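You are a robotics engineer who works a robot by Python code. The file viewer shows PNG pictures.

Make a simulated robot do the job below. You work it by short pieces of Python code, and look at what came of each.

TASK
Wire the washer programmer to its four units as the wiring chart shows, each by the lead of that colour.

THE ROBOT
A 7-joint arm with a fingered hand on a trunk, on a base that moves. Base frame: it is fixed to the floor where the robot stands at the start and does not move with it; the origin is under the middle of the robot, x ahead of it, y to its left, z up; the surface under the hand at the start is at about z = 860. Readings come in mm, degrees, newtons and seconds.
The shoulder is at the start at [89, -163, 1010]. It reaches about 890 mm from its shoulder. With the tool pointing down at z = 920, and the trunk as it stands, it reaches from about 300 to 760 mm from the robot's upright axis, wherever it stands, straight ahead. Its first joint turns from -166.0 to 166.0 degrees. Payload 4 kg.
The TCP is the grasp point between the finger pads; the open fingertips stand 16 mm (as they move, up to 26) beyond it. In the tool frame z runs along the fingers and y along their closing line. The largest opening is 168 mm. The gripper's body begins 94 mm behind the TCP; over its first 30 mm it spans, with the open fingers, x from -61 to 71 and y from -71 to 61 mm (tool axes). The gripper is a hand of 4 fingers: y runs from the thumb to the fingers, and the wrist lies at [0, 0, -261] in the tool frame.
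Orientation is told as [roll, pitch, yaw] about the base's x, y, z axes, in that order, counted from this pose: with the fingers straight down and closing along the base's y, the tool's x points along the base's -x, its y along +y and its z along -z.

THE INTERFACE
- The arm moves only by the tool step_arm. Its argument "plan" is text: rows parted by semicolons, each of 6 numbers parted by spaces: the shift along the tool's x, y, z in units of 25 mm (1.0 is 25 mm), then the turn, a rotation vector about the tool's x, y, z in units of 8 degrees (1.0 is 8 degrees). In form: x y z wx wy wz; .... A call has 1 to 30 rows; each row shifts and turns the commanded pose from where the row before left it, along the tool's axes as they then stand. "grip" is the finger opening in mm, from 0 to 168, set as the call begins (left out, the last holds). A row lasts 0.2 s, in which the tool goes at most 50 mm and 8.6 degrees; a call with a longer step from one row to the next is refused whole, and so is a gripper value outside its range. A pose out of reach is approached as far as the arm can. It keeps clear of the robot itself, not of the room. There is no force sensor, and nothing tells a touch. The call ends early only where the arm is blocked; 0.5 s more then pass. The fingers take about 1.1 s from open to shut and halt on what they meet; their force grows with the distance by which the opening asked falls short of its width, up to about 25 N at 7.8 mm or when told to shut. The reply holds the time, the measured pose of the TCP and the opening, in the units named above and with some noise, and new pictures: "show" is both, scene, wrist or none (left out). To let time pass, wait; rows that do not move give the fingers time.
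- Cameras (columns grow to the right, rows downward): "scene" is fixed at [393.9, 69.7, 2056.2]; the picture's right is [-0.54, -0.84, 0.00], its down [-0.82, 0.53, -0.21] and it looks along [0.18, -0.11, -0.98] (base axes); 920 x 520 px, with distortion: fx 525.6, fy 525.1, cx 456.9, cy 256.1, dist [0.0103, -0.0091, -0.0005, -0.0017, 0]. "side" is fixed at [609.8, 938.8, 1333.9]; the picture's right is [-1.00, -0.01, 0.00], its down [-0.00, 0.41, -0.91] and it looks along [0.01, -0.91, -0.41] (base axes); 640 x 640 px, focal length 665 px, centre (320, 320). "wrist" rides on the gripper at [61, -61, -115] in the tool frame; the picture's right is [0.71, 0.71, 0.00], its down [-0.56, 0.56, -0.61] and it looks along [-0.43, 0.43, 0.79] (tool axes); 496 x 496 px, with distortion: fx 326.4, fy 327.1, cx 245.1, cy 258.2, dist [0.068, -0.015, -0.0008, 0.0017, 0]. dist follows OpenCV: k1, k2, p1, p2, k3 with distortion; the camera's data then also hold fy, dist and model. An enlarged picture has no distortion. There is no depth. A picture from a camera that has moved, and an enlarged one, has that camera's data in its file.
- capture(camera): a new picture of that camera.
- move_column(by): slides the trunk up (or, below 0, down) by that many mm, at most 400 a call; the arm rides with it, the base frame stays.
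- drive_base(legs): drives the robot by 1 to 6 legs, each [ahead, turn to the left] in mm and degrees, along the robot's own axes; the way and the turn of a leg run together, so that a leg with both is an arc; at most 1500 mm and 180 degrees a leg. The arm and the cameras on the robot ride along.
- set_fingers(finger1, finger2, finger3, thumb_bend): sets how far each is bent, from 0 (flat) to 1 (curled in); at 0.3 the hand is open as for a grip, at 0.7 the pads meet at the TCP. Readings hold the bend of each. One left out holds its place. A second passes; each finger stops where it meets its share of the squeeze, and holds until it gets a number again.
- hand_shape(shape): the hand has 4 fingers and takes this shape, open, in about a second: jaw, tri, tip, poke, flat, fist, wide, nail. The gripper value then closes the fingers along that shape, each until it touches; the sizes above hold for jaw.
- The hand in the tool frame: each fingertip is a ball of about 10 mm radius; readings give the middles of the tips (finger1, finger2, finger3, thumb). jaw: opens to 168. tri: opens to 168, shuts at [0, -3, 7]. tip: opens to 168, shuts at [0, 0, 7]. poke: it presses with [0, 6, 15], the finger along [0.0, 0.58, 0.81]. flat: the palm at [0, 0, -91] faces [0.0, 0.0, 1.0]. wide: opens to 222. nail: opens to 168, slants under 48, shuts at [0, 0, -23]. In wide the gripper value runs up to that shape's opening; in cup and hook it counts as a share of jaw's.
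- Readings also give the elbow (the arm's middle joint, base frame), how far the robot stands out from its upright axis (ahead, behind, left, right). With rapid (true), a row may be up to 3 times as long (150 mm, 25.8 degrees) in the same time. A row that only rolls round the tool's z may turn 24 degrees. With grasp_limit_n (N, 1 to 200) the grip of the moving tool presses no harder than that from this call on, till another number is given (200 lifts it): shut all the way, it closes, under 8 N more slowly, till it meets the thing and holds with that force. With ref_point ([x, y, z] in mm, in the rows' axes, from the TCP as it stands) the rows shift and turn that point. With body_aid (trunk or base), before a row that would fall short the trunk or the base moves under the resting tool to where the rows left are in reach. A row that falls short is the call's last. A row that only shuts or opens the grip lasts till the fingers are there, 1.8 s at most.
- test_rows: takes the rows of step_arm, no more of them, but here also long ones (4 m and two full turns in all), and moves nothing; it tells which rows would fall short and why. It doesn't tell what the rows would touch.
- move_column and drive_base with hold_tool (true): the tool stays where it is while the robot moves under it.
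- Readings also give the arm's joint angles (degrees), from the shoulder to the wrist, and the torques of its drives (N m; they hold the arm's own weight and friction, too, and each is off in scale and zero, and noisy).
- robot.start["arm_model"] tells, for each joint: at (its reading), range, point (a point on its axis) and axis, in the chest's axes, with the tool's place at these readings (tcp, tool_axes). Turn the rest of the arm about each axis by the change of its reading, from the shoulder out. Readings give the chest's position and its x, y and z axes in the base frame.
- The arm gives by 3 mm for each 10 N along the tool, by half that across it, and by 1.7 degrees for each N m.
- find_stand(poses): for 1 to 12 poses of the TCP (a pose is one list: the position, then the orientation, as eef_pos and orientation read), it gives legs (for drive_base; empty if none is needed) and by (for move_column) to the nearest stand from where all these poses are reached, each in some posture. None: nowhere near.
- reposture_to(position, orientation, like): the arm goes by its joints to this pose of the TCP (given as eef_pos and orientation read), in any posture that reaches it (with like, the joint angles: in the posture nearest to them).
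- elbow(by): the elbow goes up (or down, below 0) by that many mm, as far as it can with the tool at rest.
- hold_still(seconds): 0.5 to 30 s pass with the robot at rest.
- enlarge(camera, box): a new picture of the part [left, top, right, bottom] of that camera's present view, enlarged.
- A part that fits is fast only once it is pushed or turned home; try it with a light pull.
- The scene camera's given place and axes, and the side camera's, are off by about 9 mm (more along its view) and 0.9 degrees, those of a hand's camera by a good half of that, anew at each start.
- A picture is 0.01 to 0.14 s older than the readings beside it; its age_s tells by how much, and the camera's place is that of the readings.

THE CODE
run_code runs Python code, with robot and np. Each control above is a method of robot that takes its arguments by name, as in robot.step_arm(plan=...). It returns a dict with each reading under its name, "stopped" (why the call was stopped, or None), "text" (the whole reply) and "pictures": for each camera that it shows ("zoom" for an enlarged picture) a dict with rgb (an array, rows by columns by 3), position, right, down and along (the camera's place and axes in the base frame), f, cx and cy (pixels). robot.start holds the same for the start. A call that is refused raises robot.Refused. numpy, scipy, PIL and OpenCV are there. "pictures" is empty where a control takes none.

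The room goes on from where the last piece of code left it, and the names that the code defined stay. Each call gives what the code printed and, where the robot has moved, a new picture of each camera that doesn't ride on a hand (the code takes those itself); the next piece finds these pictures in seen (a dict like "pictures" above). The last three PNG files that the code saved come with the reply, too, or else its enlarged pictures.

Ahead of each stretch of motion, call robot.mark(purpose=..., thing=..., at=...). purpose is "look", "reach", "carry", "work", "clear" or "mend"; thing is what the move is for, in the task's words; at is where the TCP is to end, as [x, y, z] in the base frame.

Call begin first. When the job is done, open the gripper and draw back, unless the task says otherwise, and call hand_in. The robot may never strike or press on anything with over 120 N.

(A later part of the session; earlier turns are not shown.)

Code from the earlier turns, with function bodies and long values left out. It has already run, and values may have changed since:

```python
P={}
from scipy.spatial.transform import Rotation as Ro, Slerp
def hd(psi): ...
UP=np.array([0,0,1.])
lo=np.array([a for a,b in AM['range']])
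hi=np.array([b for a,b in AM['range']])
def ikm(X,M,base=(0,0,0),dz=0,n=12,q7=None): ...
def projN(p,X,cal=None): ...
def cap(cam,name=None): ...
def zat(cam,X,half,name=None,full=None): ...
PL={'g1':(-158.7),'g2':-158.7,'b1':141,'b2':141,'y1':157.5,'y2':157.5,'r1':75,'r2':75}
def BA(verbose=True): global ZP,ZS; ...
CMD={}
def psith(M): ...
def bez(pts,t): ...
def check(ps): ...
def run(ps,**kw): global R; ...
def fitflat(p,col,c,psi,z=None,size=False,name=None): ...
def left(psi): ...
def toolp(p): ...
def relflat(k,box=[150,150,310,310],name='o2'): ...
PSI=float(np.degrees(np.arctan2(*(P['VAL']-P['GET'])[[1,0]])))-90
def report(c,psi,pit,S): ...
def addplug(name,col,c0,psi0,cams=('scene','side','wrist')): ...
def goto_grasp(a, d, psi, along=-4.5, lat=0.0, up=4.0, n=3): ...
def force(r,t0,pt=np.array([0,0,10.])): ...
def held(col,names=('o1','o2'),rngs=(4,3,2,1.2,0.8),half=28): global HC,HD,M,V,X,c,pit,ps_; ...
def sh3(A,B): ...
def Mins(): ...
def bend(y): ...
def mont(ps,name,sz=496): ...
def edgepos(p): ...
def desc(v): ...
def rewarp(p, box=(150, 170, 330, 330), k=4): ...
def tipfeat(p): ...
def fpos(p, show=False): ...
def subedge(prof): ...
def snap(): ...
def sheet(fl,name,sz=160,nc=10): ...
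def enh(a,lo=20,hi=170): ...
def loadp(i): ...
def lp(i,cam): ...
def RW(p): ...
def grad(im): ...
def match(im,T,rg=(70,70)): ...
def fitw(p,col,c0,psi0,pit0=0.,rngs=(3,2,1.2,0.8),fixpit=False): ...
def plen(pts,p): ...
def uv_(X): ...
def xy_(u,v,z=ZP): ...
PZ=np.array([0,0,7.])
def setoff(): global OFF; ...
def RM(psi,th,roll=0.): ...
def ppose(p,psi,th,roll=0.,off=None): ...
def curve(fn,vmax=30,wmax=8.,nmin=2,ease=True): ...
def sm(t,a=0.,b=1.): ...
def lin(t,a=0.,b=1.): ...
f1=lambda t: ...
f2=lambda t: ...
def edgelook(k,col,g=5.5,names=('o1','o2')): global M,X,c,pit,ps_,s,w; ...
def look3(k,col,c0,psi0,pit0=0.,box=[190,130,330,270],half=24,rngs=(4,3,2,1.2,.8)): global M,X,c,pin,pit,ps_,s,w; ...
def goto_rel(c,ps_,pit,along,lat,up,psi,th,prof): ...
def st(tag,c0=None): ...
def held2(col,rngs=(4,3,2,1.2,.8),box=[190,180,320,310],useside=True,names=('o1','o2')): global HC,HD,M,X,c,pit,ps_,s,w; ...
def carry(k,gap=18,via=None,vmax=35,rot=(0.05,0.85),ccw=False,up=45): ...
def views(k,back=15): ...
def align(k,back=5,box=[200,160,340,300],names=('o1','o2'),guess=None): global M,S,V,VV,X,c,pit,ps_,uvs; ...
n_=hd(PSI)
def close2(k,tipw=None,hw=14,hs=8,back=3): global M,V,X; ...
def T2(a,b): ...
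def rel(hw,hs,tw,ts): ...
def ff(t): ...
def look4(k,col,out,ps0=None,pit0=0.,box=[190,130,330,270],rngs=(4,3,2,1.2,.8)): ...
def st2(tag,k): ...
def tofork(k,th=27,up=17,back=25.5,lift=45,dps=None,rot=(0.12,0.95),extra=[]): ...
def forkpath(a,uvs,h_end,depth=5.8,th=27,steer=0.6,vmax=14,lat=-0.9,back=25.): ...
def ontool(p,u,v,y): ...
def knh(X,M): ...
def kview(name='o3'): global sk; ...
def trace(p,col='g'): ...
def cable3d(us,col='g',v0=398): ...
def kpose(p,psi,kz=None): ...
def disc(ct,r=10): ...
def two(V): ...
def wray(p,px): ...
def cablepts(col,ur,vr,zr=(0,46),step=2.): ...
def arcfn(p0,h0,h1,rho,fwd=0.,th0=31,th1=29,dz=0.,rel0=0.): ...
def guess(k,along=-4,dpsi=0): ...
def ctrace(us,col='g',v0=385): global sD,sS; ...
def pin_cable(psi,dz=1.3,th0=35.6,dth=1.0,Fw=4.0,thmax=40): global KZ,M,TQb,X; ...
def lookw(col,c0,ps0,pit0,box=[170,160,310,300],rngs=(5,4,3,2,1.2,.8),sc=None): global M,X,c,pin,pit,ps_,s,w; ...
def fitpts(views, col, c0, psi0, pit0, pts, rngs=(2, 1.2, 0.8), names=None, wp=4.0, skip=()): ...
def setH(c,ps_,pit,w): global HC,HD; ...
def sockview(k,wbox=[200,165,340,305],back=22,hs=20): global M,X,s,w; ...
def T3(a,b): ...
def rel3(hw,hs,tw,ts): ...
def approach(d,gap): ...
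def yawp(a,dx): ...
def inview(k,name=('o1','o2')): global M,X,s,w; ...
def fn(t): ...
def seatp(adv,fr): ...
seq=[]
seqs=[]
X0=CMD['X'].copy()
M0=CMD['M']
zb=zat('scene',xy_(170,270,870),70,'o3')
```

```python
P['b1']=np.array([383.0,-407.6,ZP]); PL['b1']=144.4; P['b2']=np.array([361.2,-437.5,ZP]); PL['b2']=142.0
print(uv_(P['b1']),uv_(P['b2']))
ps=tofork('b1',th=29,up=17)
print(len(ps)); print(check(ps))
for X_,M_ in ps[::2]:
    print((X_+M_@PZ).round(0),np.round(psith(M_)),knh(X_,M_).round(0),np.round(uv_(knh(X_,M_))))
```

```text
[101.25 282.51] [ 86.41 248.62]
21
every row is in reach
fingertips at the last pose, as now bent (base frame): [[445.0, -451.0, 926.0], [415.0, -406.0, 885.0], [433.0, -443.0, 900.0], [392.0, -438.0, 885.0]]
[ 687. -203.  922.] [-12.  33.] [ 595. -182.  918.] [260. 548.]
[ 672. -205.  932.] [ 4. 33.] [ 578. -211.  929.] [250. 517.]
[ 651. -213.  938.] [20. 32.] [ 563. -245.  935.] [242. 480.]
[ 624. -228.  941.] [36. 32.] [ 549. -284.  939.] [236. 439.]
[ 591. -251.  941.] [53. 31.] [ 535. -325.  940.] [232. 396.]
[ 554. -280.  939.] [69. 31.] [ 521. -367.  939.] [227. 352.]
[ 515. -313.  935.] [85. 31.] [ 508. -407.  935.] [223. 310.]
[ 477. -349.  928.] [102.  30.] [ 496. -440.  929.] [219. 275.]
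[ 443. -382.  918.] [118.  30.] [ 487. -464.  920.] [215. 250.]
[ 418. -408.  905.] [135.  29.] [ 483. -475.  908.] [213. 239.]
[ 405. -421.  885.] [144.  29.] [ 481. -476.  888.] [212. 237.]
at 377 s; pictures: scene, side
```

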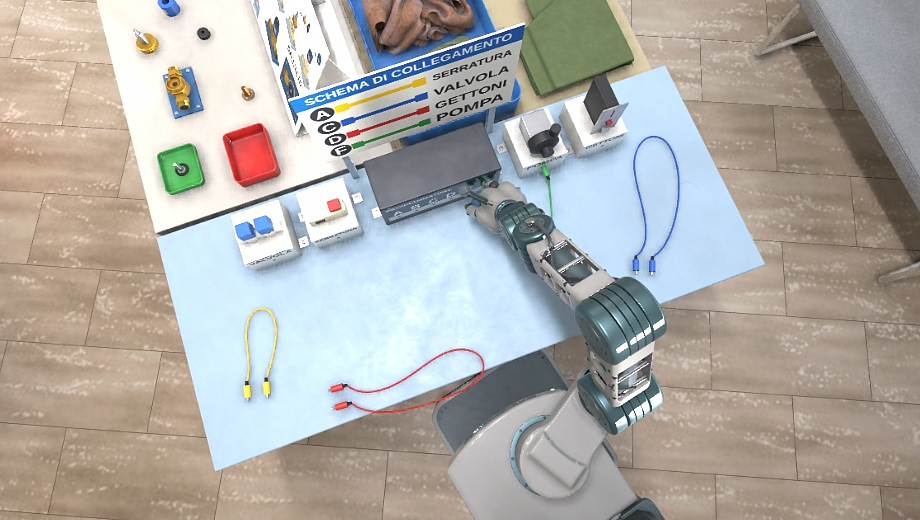

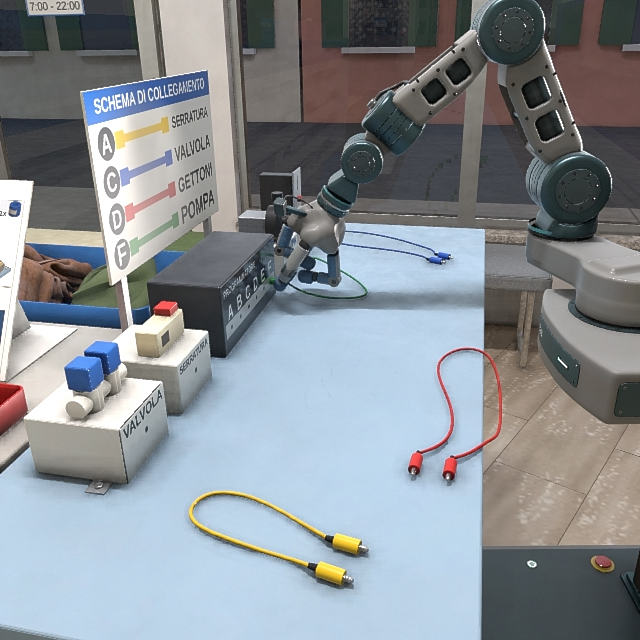

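```python
robot.mark(purpose='reach',thing='first plug of the blue lead',at=ps[-1][0].round().tolist())
run(ps)
R=robot.set_fingers(finger2=bend(11.5),thumb_bend=bend(11.3)); TQb=np.array(R['joint torques'])
a,d=relflat('b1',name='o1')
```

```text
t 381.8 pos [405.0, -423.5, 891.0] err [-3.01, -0.09, -0.54] [0.23, 0.33, 0.2] q [83.3, -29.0, 59.2, 56.9, -78.7, 99.3, -28.1] stopped None
b1 [ 384.2  -409.42  869.27] 144.4 (82, 0.12369713048313169) pinch rel: along -24.7 left -1.5 up 16.6 psi tool 144.4 tcp [ 407.9  -424.59  891.96]
at 383 s; pictures: scene, side, o1.png
```

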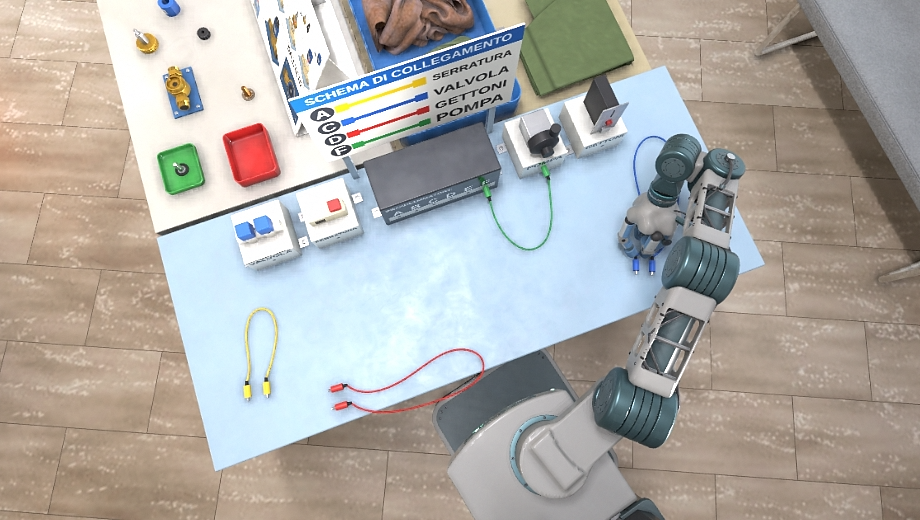

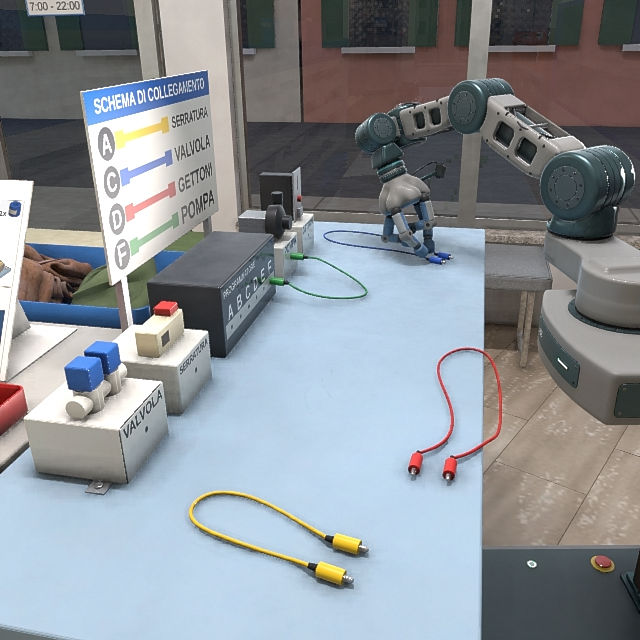

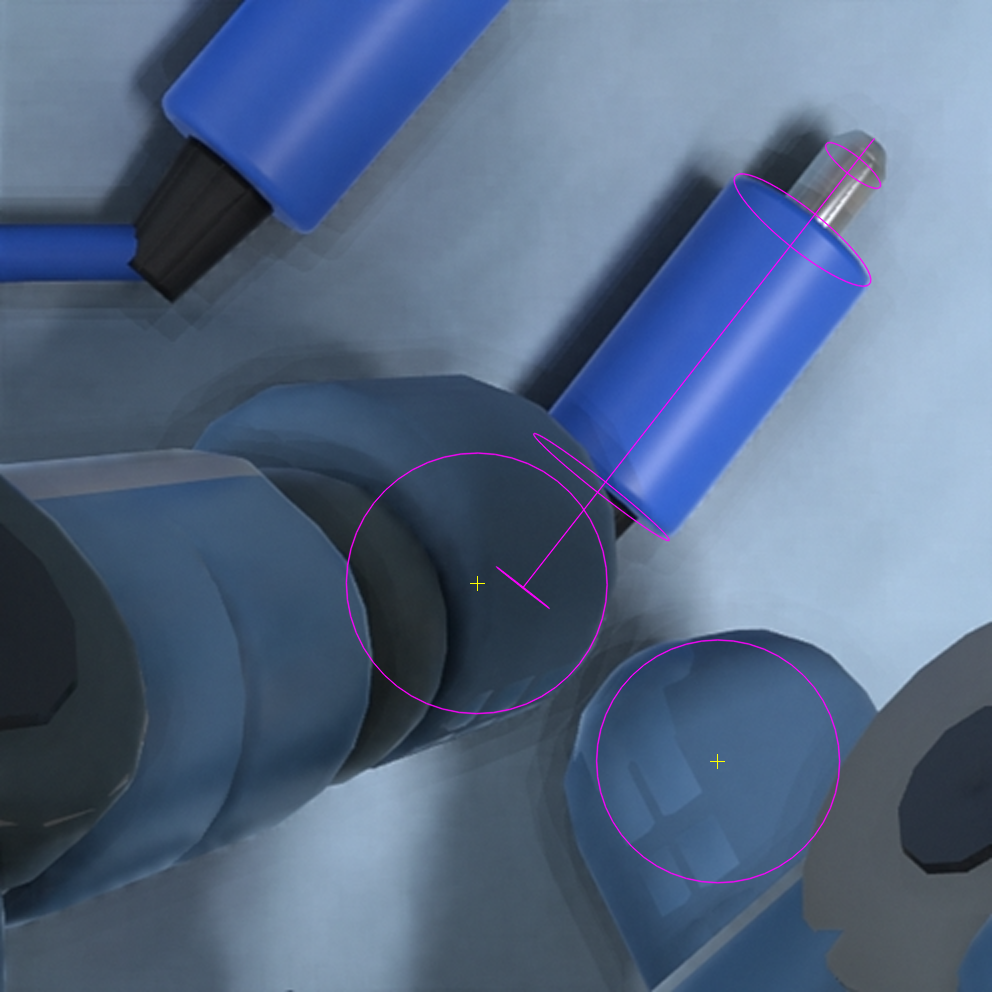

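```python
OFF=np.array([0.2,1.1,-0.3])
ps,p0=forkpath(a,[45,(50,311),(13,311)],167.5,depth=6.2,th=29,back=22.5)
print(len(ps),check(ps).split('\n')[0])
robot.mark(purpose='work',thing='first plug of the blue lead: slide it to the table edge to get a grip',at=ps[-1][0].round().tolist())
run(ps[:6])
guess('b1',along=-19); a2,d=relflat('b1',box=[170,160,330,320],name='o1'); print(force(R,TQb))
```

```text
12 would fall short: row 11, 12 (row 11: the arm would meet the robot's body; short by 6.0 mm and 2.0 degrees; another posture of the arm reaches the last pose; with body_aid the robot looks for a place from which the rows are in reach)
t 384.4 pos [366.6, -396.1, 881.5] err [-2.0, -1.74, 0.2] [-0.31, 0.32, -0.18] q [109.6, -61.3, 61.7, 53.9, -72.2, 98.0, -31.2] stopped None
b1 [ 350.64 -386.15  869.27] 153.7 (71, 0.02704596383071133) pinch rel: along -17.9 left 1.0 up 6.8 psi tool 146.9 tcp [ 369.16 -396.84  882.24]
[ 0.4 -0.1 -0.6]
at 385 s; pictures: scene, side, o1.png
```

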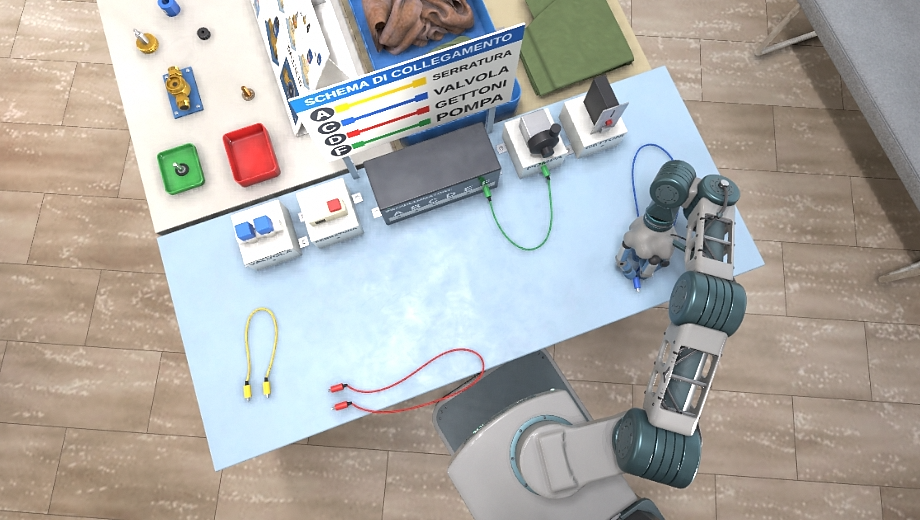

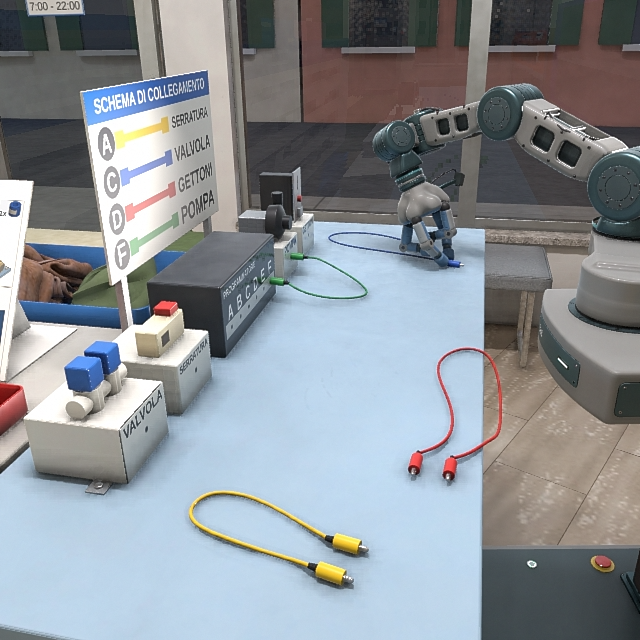

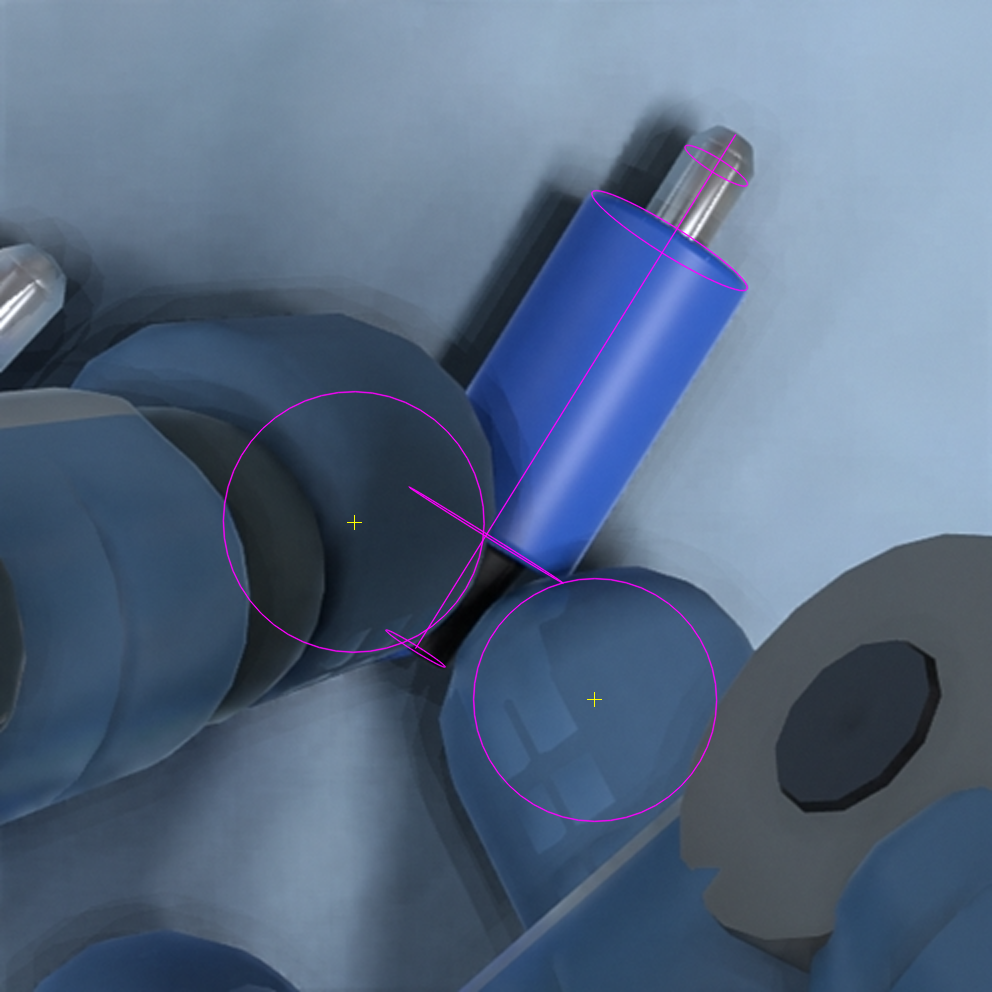

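```python
print(R['text'])
def R2ori(M):
    M0=np.column_stack([[-1,0,0],[0,1,0],[0,0,-1]]); return Ro.from_matrix(M@M0.T).as_euler('xyz',degrees=True)
print(R2ori(CMD['M']),R['orientation'])
def pl(X_,M_): return [float(v) for v in np.r_[X_,R2ori(M_)].round(1)]
e1=ppose(xy_(-14,311,ZP),167.5,27); e2=ppose(xy_(-14,280,ZP),167.5,27)
cC=ppose(P['C']-n_*18,PSI,33); cV=ppose(P['VAL']-n_*18,PSI,33)
for nm,L in dict(e=[e1,e2],eC=[e1,e2,cC],eCV=[e1,e2,cC,cV]).items():
    print(nm,robot.find_stand(poses=[pl(*p) for p in L])['text'])
print(lo,hi)
for nm,p in dict(e1=e1,C=cC,V=cV).items():
    for base in [(100,1,0),(30,1,0),(0,1,0)]:
        o=ikm(*p,base=base); print(nm,base,[(round(m),q.round().tolist()) for m,q in o[:2]])
```

```text
clock: 384.4
eef_pos: [366.6, -396.1, 881.5]
orientation: [-0.5, 29.1, -33.3]
finger_gap: 50.3
shape: fingers
bend: [1.0, 0.69, 0.71, 0.69]
fingertips: [[-24.2, 0.0, -52.8], [0.4, 12.6, 7.4], [-24.1, -0.3, -24.7], [-0.1, -11.2, 7.0]]
joint angles: [109.6, -61.3, 61.7, 53.9, -72.2, 98.0, -31.2]
joint torques: [-0.33, 0.76, -15.92, -3.76, -0.35, 0.71, 0.04]
elbow: [272.1, -340.6, 1175.1]
joints allow a turn about the tool's z of: [150.0, -150.0]
trunk travel left (down, up): [-568.0, 22.0]
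robot x, y, heading: [99.8, 1.3, 0.0]
stands out: [432.0, 255.0, 267.0, 555.0]
chest position: [100.1, -0.0, 1084.6]
chest axes: [[1.0, 0.0014, -0.0002], [-0.0014, 1.0, 0.0003], [0.0002, -0.0003, 1.0]]
[ -0.    29.   -32.88] [-0.5, 29.1, -33.3]
e legs: []
by: 0.0
eC legs: []
by: 0.0
eCV legs: [[0.0, 45.0], [106.1, 0.0], [0.0, 15.0]]
by: 0.0
[-164. -135.  -84.    2.  -84. -115. -172.] [164. 135. 118. 147.  84. 115. 172.]
e1 (100, 1, 0) [(30, [102.0, -67.0, 26.0, 117.0, 21.0, 61.0, -128.0]), (19, [82.0, -41.0, 19.0, 128.0, 22.0, 55.0, -133.0])]
e1 (30, 1, 0) [(34, [84.0, -51.0, 28.0, 113.0, 20.0, 63.0, -126.0]), (30, [78.0, -43.0, 26.0, 117.0, 21.0, 61.0, -128.0])]
e1 (0, 1, 0) [(44, [88.0, -59.0, 33.0, 103.0, 20.0, 68.0, -124.0]), (34, [71.0, -36.0, 28.0, 113.0, 21.0, 62.0, -129.0])]
C (100, 1, 0) [(41, [71.0, -90.0, 29.0, 106.0, 17.0, 15.0, 112.0]), (38, [68.0, -86.0, 27.0, 109.0, 17.0, 14.0, 112.0])]
C (30, 1, 0) [(52, [60.0, -75.0, 36.0, 95.0, 15.0, 19.0, 108.0]), (45, [51.0, -65.0, 31.0, 102.0, 14.0, 16.0, 108.0])]
C (0, 1, 0) [(52, [-36.0, 59.0, 35.0, 95.0, -6.0, 17.0, 83.0]), (42, [34.0, -42.0, 30.0, 105.0, 11.0, 14.0, 104.0])]
V (100, 1, 0) [(57, [-54.0, 26.0, 41.0, 86.0, 23.0, 25.0, 115.0]), (55, [-48.0, 19.0, 39.0, 88.0, 24.0, 25.0, 117.0])]
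V (30, 1, 0) [(60, [-47.0, 21.0, 54.0, 62.0, 24.0, 35.0, 109.0]), (55, [-22.0, -12.0, 52.0, 66.0, 29.0, 35.0, 115.0])]
V (0, 1, 0) [(50, [-26.0, -6.0, 59.0, 52.0, 30.0, 40.0, 109.0]), (49, [-33.0, 3.0, 59.0, 51.0, 28.0, 40.0, 108.0])]
at 385 s; pictures: scene, side
```

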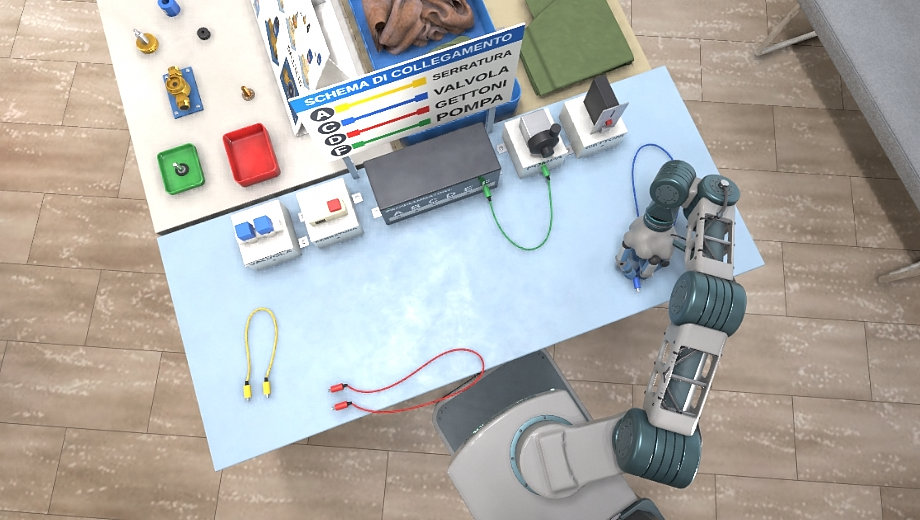

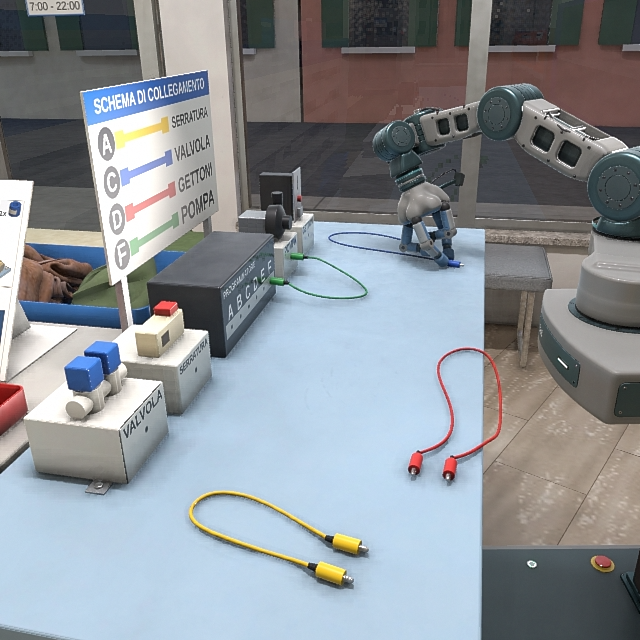

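```python
pc=CMD['X']+CMD['M']@PZ-OFF; h0=psith(CMD['M'])[0]; print(uv_(pc),h0)
def test_to(u,v,h,th):
    ctrl=[pc,pc+hd(h0+5)*25,xy_(u+35,v,pc[2]),xy_(u,v,pc[2])]
    q=curve(lambda t: ppose(bez(ctrl,t),h0+(h-h0)*min(1,t*1.5),29+(th-29)*t),vmax=8); return len(q),check(q).split('\n')[0]
for v,h,th in [(311,167.5,29),(311,167.5,34),(311,160,34),(305,160,29),(300,167.5,29),(300,167.5,34),(320,155,29)]:
    print(v,h,th,test_to(-14,v,h,th))
wq=cap('wrist','o1'); print(projN(wq,P['b2']+hd(142)*22))
zb=zat('scene',xy_(100,270,870),50,'o2')
```

```text
[ 81.19 292.4 ] 147.11821782045212
311 167.5 29 (14, "would fall short: row 9, 10, 11, 12, 13 (row 9: the arm would meet the robot's body; short by 7.0 mm and 2.0 degrees; another posture of the arm reaches the last pose; with body_aid the robot looks for a place from which the rows are in reach)")
311 167.5 34 (14, "would fall short: row 11, 12, 13, 14 (row 11: the arm would meet the robot's body; short by 5.0 mm and 0.0 degrees; another posture of the arm reaches the last pose; with body_aid the robot looks for a place from which the rows are in reach)")
311 160 34 (14, "would fall short: row 13 (row 13: the arm would meet the robot's body; short by 7.0 mm and 0.0 degrees; another posture of the arm reaches the last pose; with body_aid the robot looks for a place from which the rows are in reach)")
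305 160 29 (14, "would fall short: row 10, 11, 12, 13, 14 (row 10: the arm would meet the robot's body; short by 8.0 mm and 0.0 degrees; another posture of the arm reaches the last pose; with body_aid the robot looks for a place from which the rows are in reach)")
300 167.5 29 (13, "would fall short: row 8, 9, 10, 11, 12, 13 (row 8: the arm would meet the robot's body; short by 7.0 mm and 2.0 degrees; another posture of the arm reaches the last pose; with body_aid the robot looks for a place from which the rows are in reach)")
300 167.5 34 (13, "would fall short: row 11, 12, 13 (row 11: the arm would meet the robot's body; short by 8.0 mm and 0.0 degrees; another posture of the arm reaches the last pose; with body_aid the robot looks for a place from which the rows are in reach)")
320 155 29 (14, "would fall short: row 10, 11, 12, 13 (row 10: the arm would meet the robot's body; short by 6.0 mm and 0.0 degrees; another posture of the arm reaches the last pose; with body_aid the robot looks for a place from which the rows are in reach)")
[[181.9  199.46]]
at 385 s; pictures: scene, side, o1.png, o2.png
```

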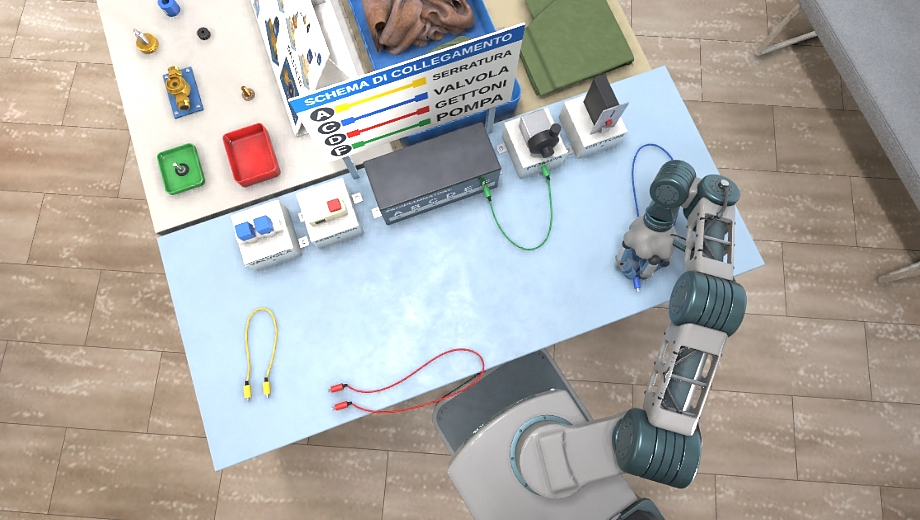

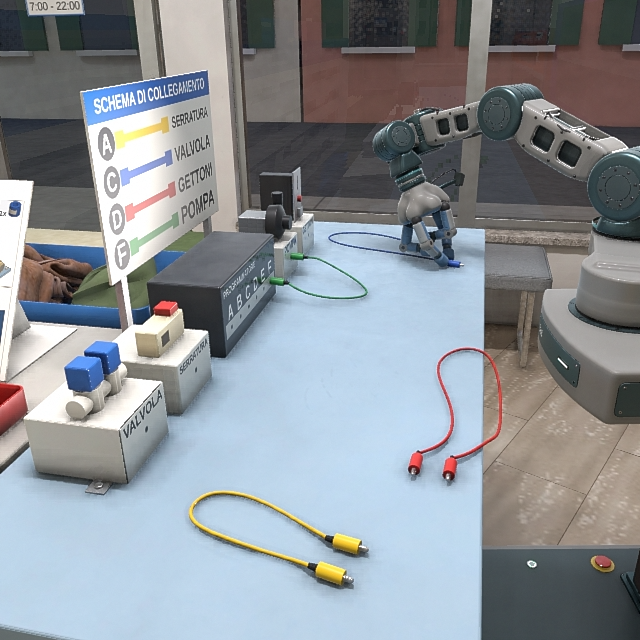

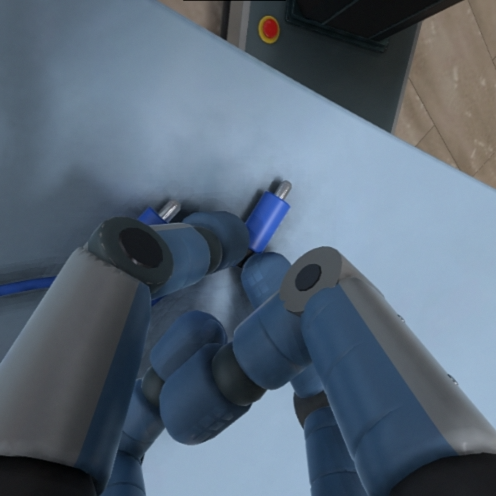

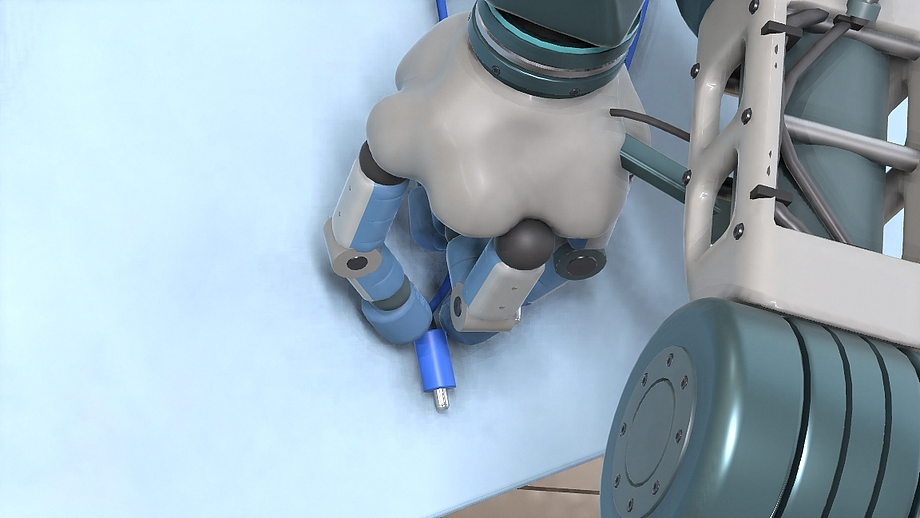

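```python
Xb,Mb=toolp(cap('wrist'))
R=robot.drive_base(legs=[[-85,0]],hold_tool=True); print(R['text'])
Xa,Ma=toolp(cap('wrist')); print(Xa-Xb,psith(Ma),psith(Mb))
guess('b1',along=-18,dpsi=6); a2,d=relflat('b1',box=[170,160,330,320],name='o1')
```

```text
clock: 387.1
eef_pos: [366.5, -396.0, 881.5]
orientation: [-0.5, 29.1, -33.4]
finger_gap: 50.3
shape: fingers
bend: [1.0, 0.69, 0.71, 0.69]
fingertips: [[-24.2, 0.0, -52.8], [0.4, 12.6, 7.4], [-24.1, -0.3, -24.7], [-0.1, -11.2, 7.0]]
joint angles: [87.2, -42.3, 60.9, 54.3, -60.5, 96.9, -39.9]
joint torques: [0.15, -0.27, -15.48, -4.37, -0.59, 0.78, 0.12]
elbow: [257.6, -340.5, 1179.3]
trunk travel left (down, up): [-569.0, 21.0]
robot x, y, heading: [18.3, 1.5, -0.0]
stands out: [514.0, 255.0, 267.0, 541.0]
chest position: [17.5, 0.5, 1084.7]
chest axes: [[1.0, -0.0005, 0.0], [0.0005, 1.0, 0.0001], [0.0, -0.0001, 1.0]]
[ 0.17  0.16 -0.2 ] (np.float64(146.81691347562335), np.float64(29.108879601578543)) (np.float64(146.94984467079422), np.float64(29.08115665405761))
b1 [ 349.65 -385.74  869.27] 152.3 (74, 0.0030622831416165786) pinch rel: along -19.1 left 0.2 up 6.6 psi tool 146.8 tcp [ 369.32 -396.68  882.04]
at 387 s; pictures: scene, side, o1.png
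```

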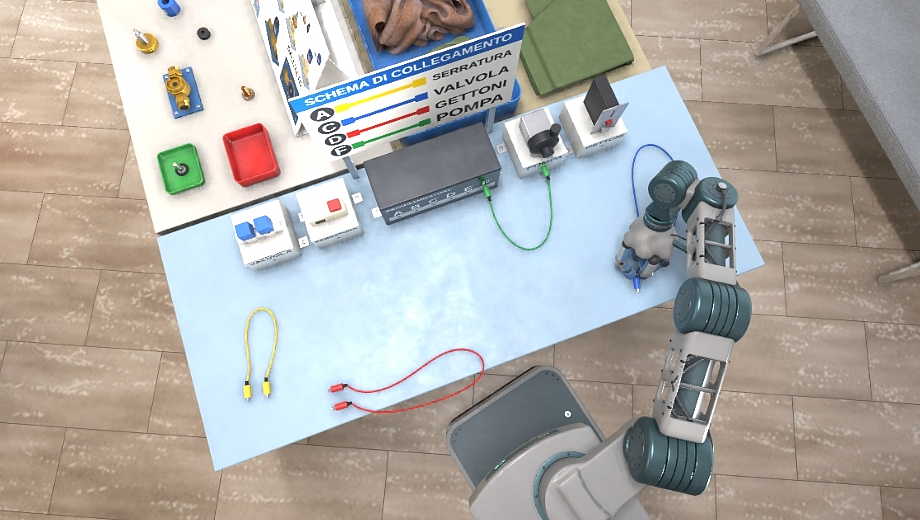

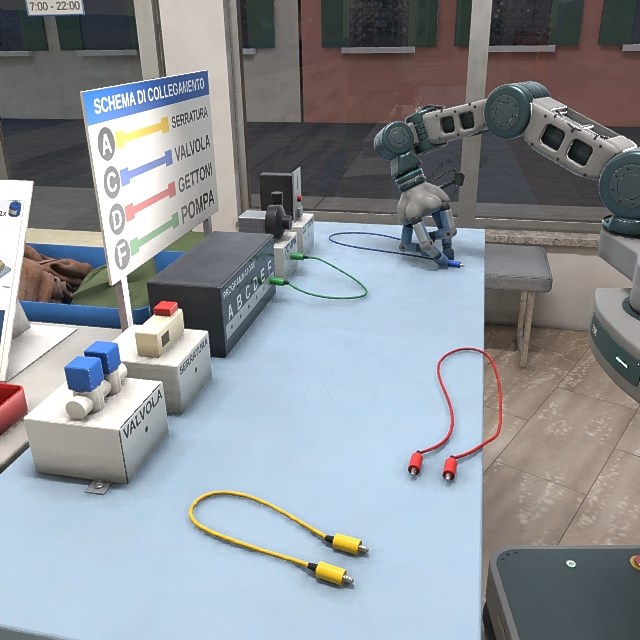

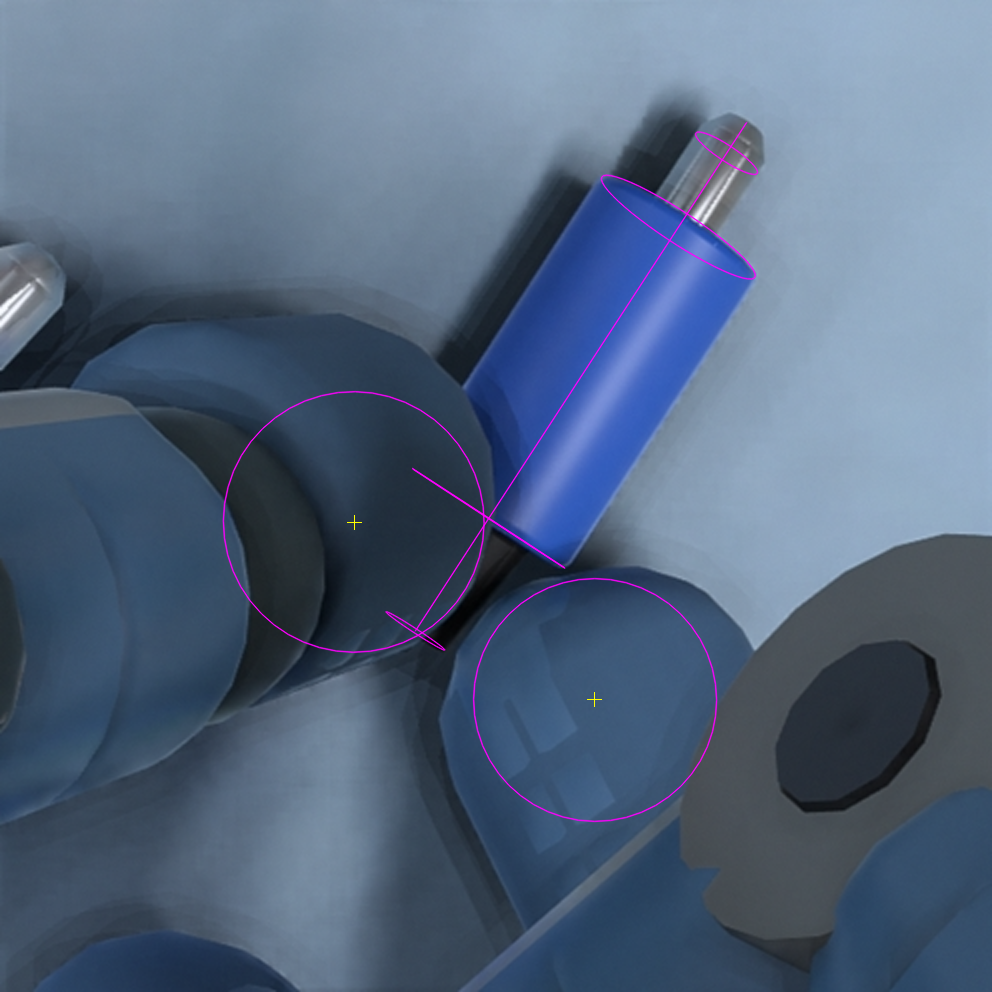

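```python
pc=CMD['X']+CMD['M']@PZ-OFF; h0=psith(CMD['M'])[0]
ctrl=[pc,pc+hd(152)*22,xy_(38,304,pc[2]-.3),xy_(12,304,pc[2]-.3)]
q=curve(lambda t: ppose(bez(ctrl,t),h0+(165-h0)*min(1,t*1.2),29),vmax=13)
q2=[ppose(xy_(-14,304,pc[2]),167.5,29),ppose(xy_(-14,304,ZP),167.5,25),ppose(xy_(-14,280,ZP),167.5,25)]
print(len(q),check(q+q2).split('\n')[0])
run(q)
guess('b1',along=-18,dpsi=4); a2,d=relflat('b1',box=[170,160,330,320],name='o1'); print(uv_(a2[0]))
s=zat('side',a2[0],24,'o2')
```

```text
7 every row is in reach
t 388.9 pos [305.0, -367.0, 882.1] err [1.04, 0.16, 1.1] [-0.37, 0.31, -0.16] q [112.1, -72.8, 62.5, 51.1, -74.3, 102.2, -37.1] stopped None
b1 [ 284.82 -364.21  869.27] 161.5 (71, 0.04754261044644772) pinch rel: along -17.8 left -1.6 up 5.7 psi tool 164.6 tcp [ 305.5  -369.18  881.04]
[ -3.98 303.72]
at 389 s; pictures: scene, side, o1.png, o2.png
```

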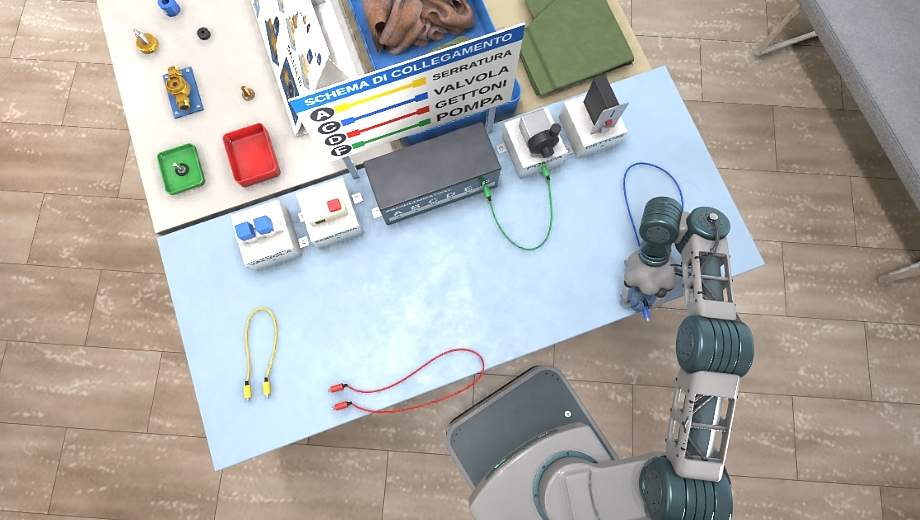

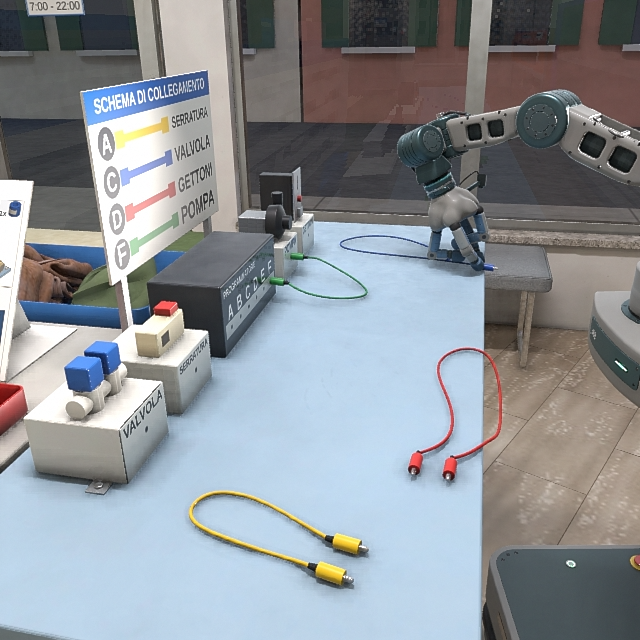

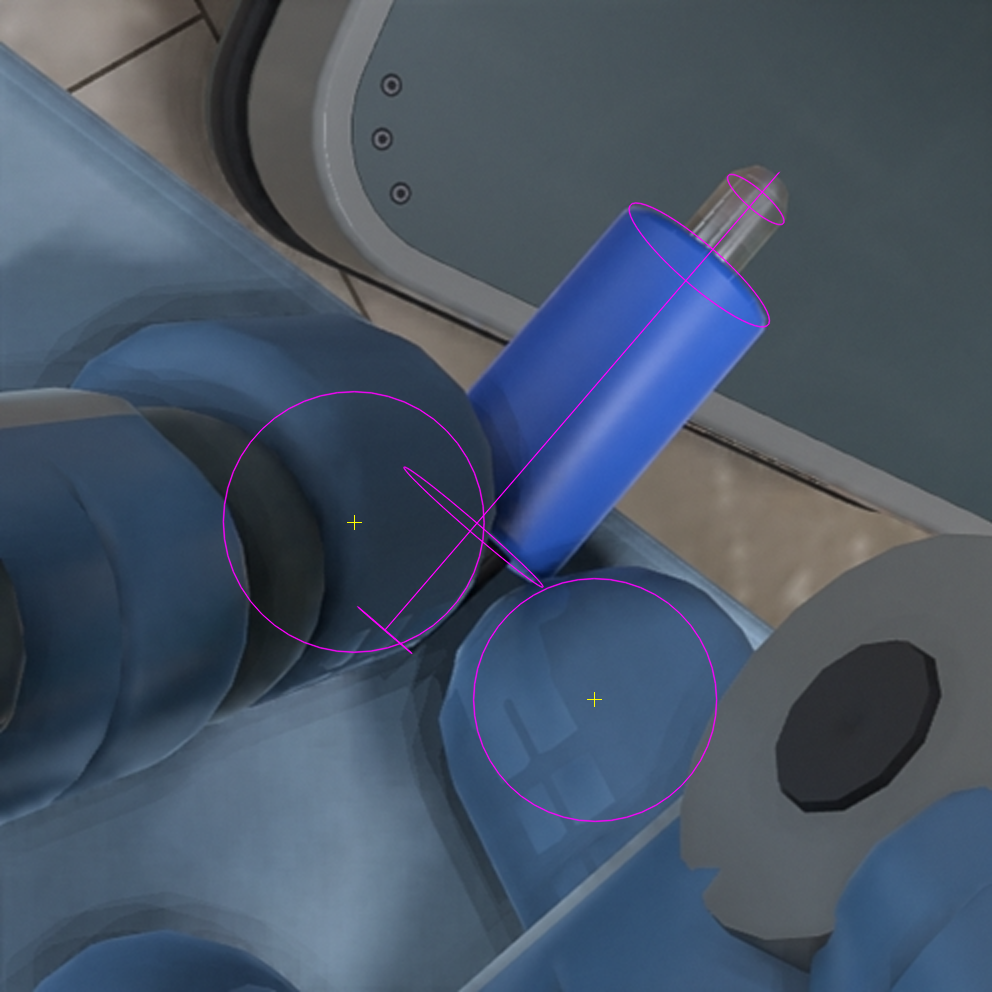

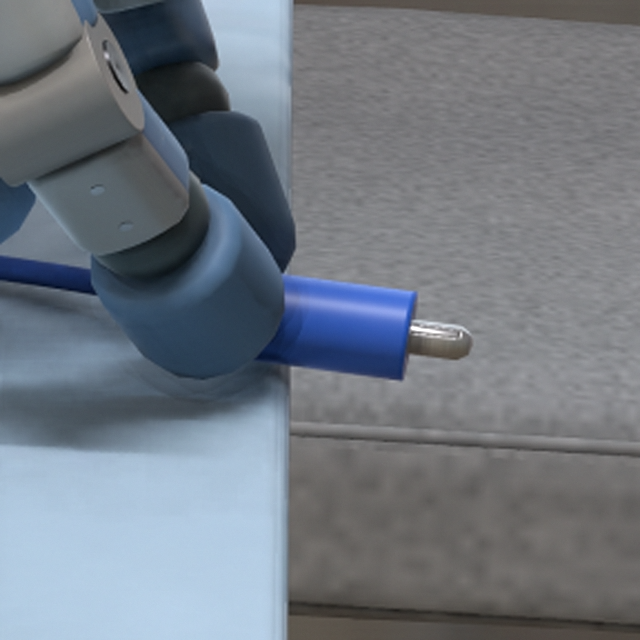

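```python
pc=CMD['X']+CMD['M']@PZ-OFF
run([ppose(pc+hd(166)*3+left(166)*.4,166,29),ppose(pc+hd(166)*6+left(166)*.8,166,29)],grasp_limit_n=15)
R=robot.set_fingers(finger2=bend(20),thumb_bend=bend(20)); TQb=np.array(R['joint torques'])
look3('b1','b',a2[0]+hd(163)*6-UP*1,163,-6,box=[180,150,330,300])
```

```text
t 389.7 pos [296.5, -366.3, 880.7] err [-1.46, 0.12, -0.3] [-0.24, 0.47, -0.3] q [115.6, -76.5, 62.9, 50.1, -72.0, 102.7, -40.2] stopped None
edges [('wrist', 'body', 98), ('wrist', 'boot', 34), ('side', 'body', 55), ('side', 'boot', 1)] med res 0.034 rp 6.73
c [ 278.21 -364.06  866.66] uv [-10.47 302.44] psi 160.8 pit -13.5 pinch along -19.1 left -3.5 up 3.7 pinch uv [  7.55 303.83] z 12.2 [-0.4, 18.8, 7.7] [1.2, -20.5, 6.9]
at 391 s; pictures: scene, side, o1.png, o2.png
```

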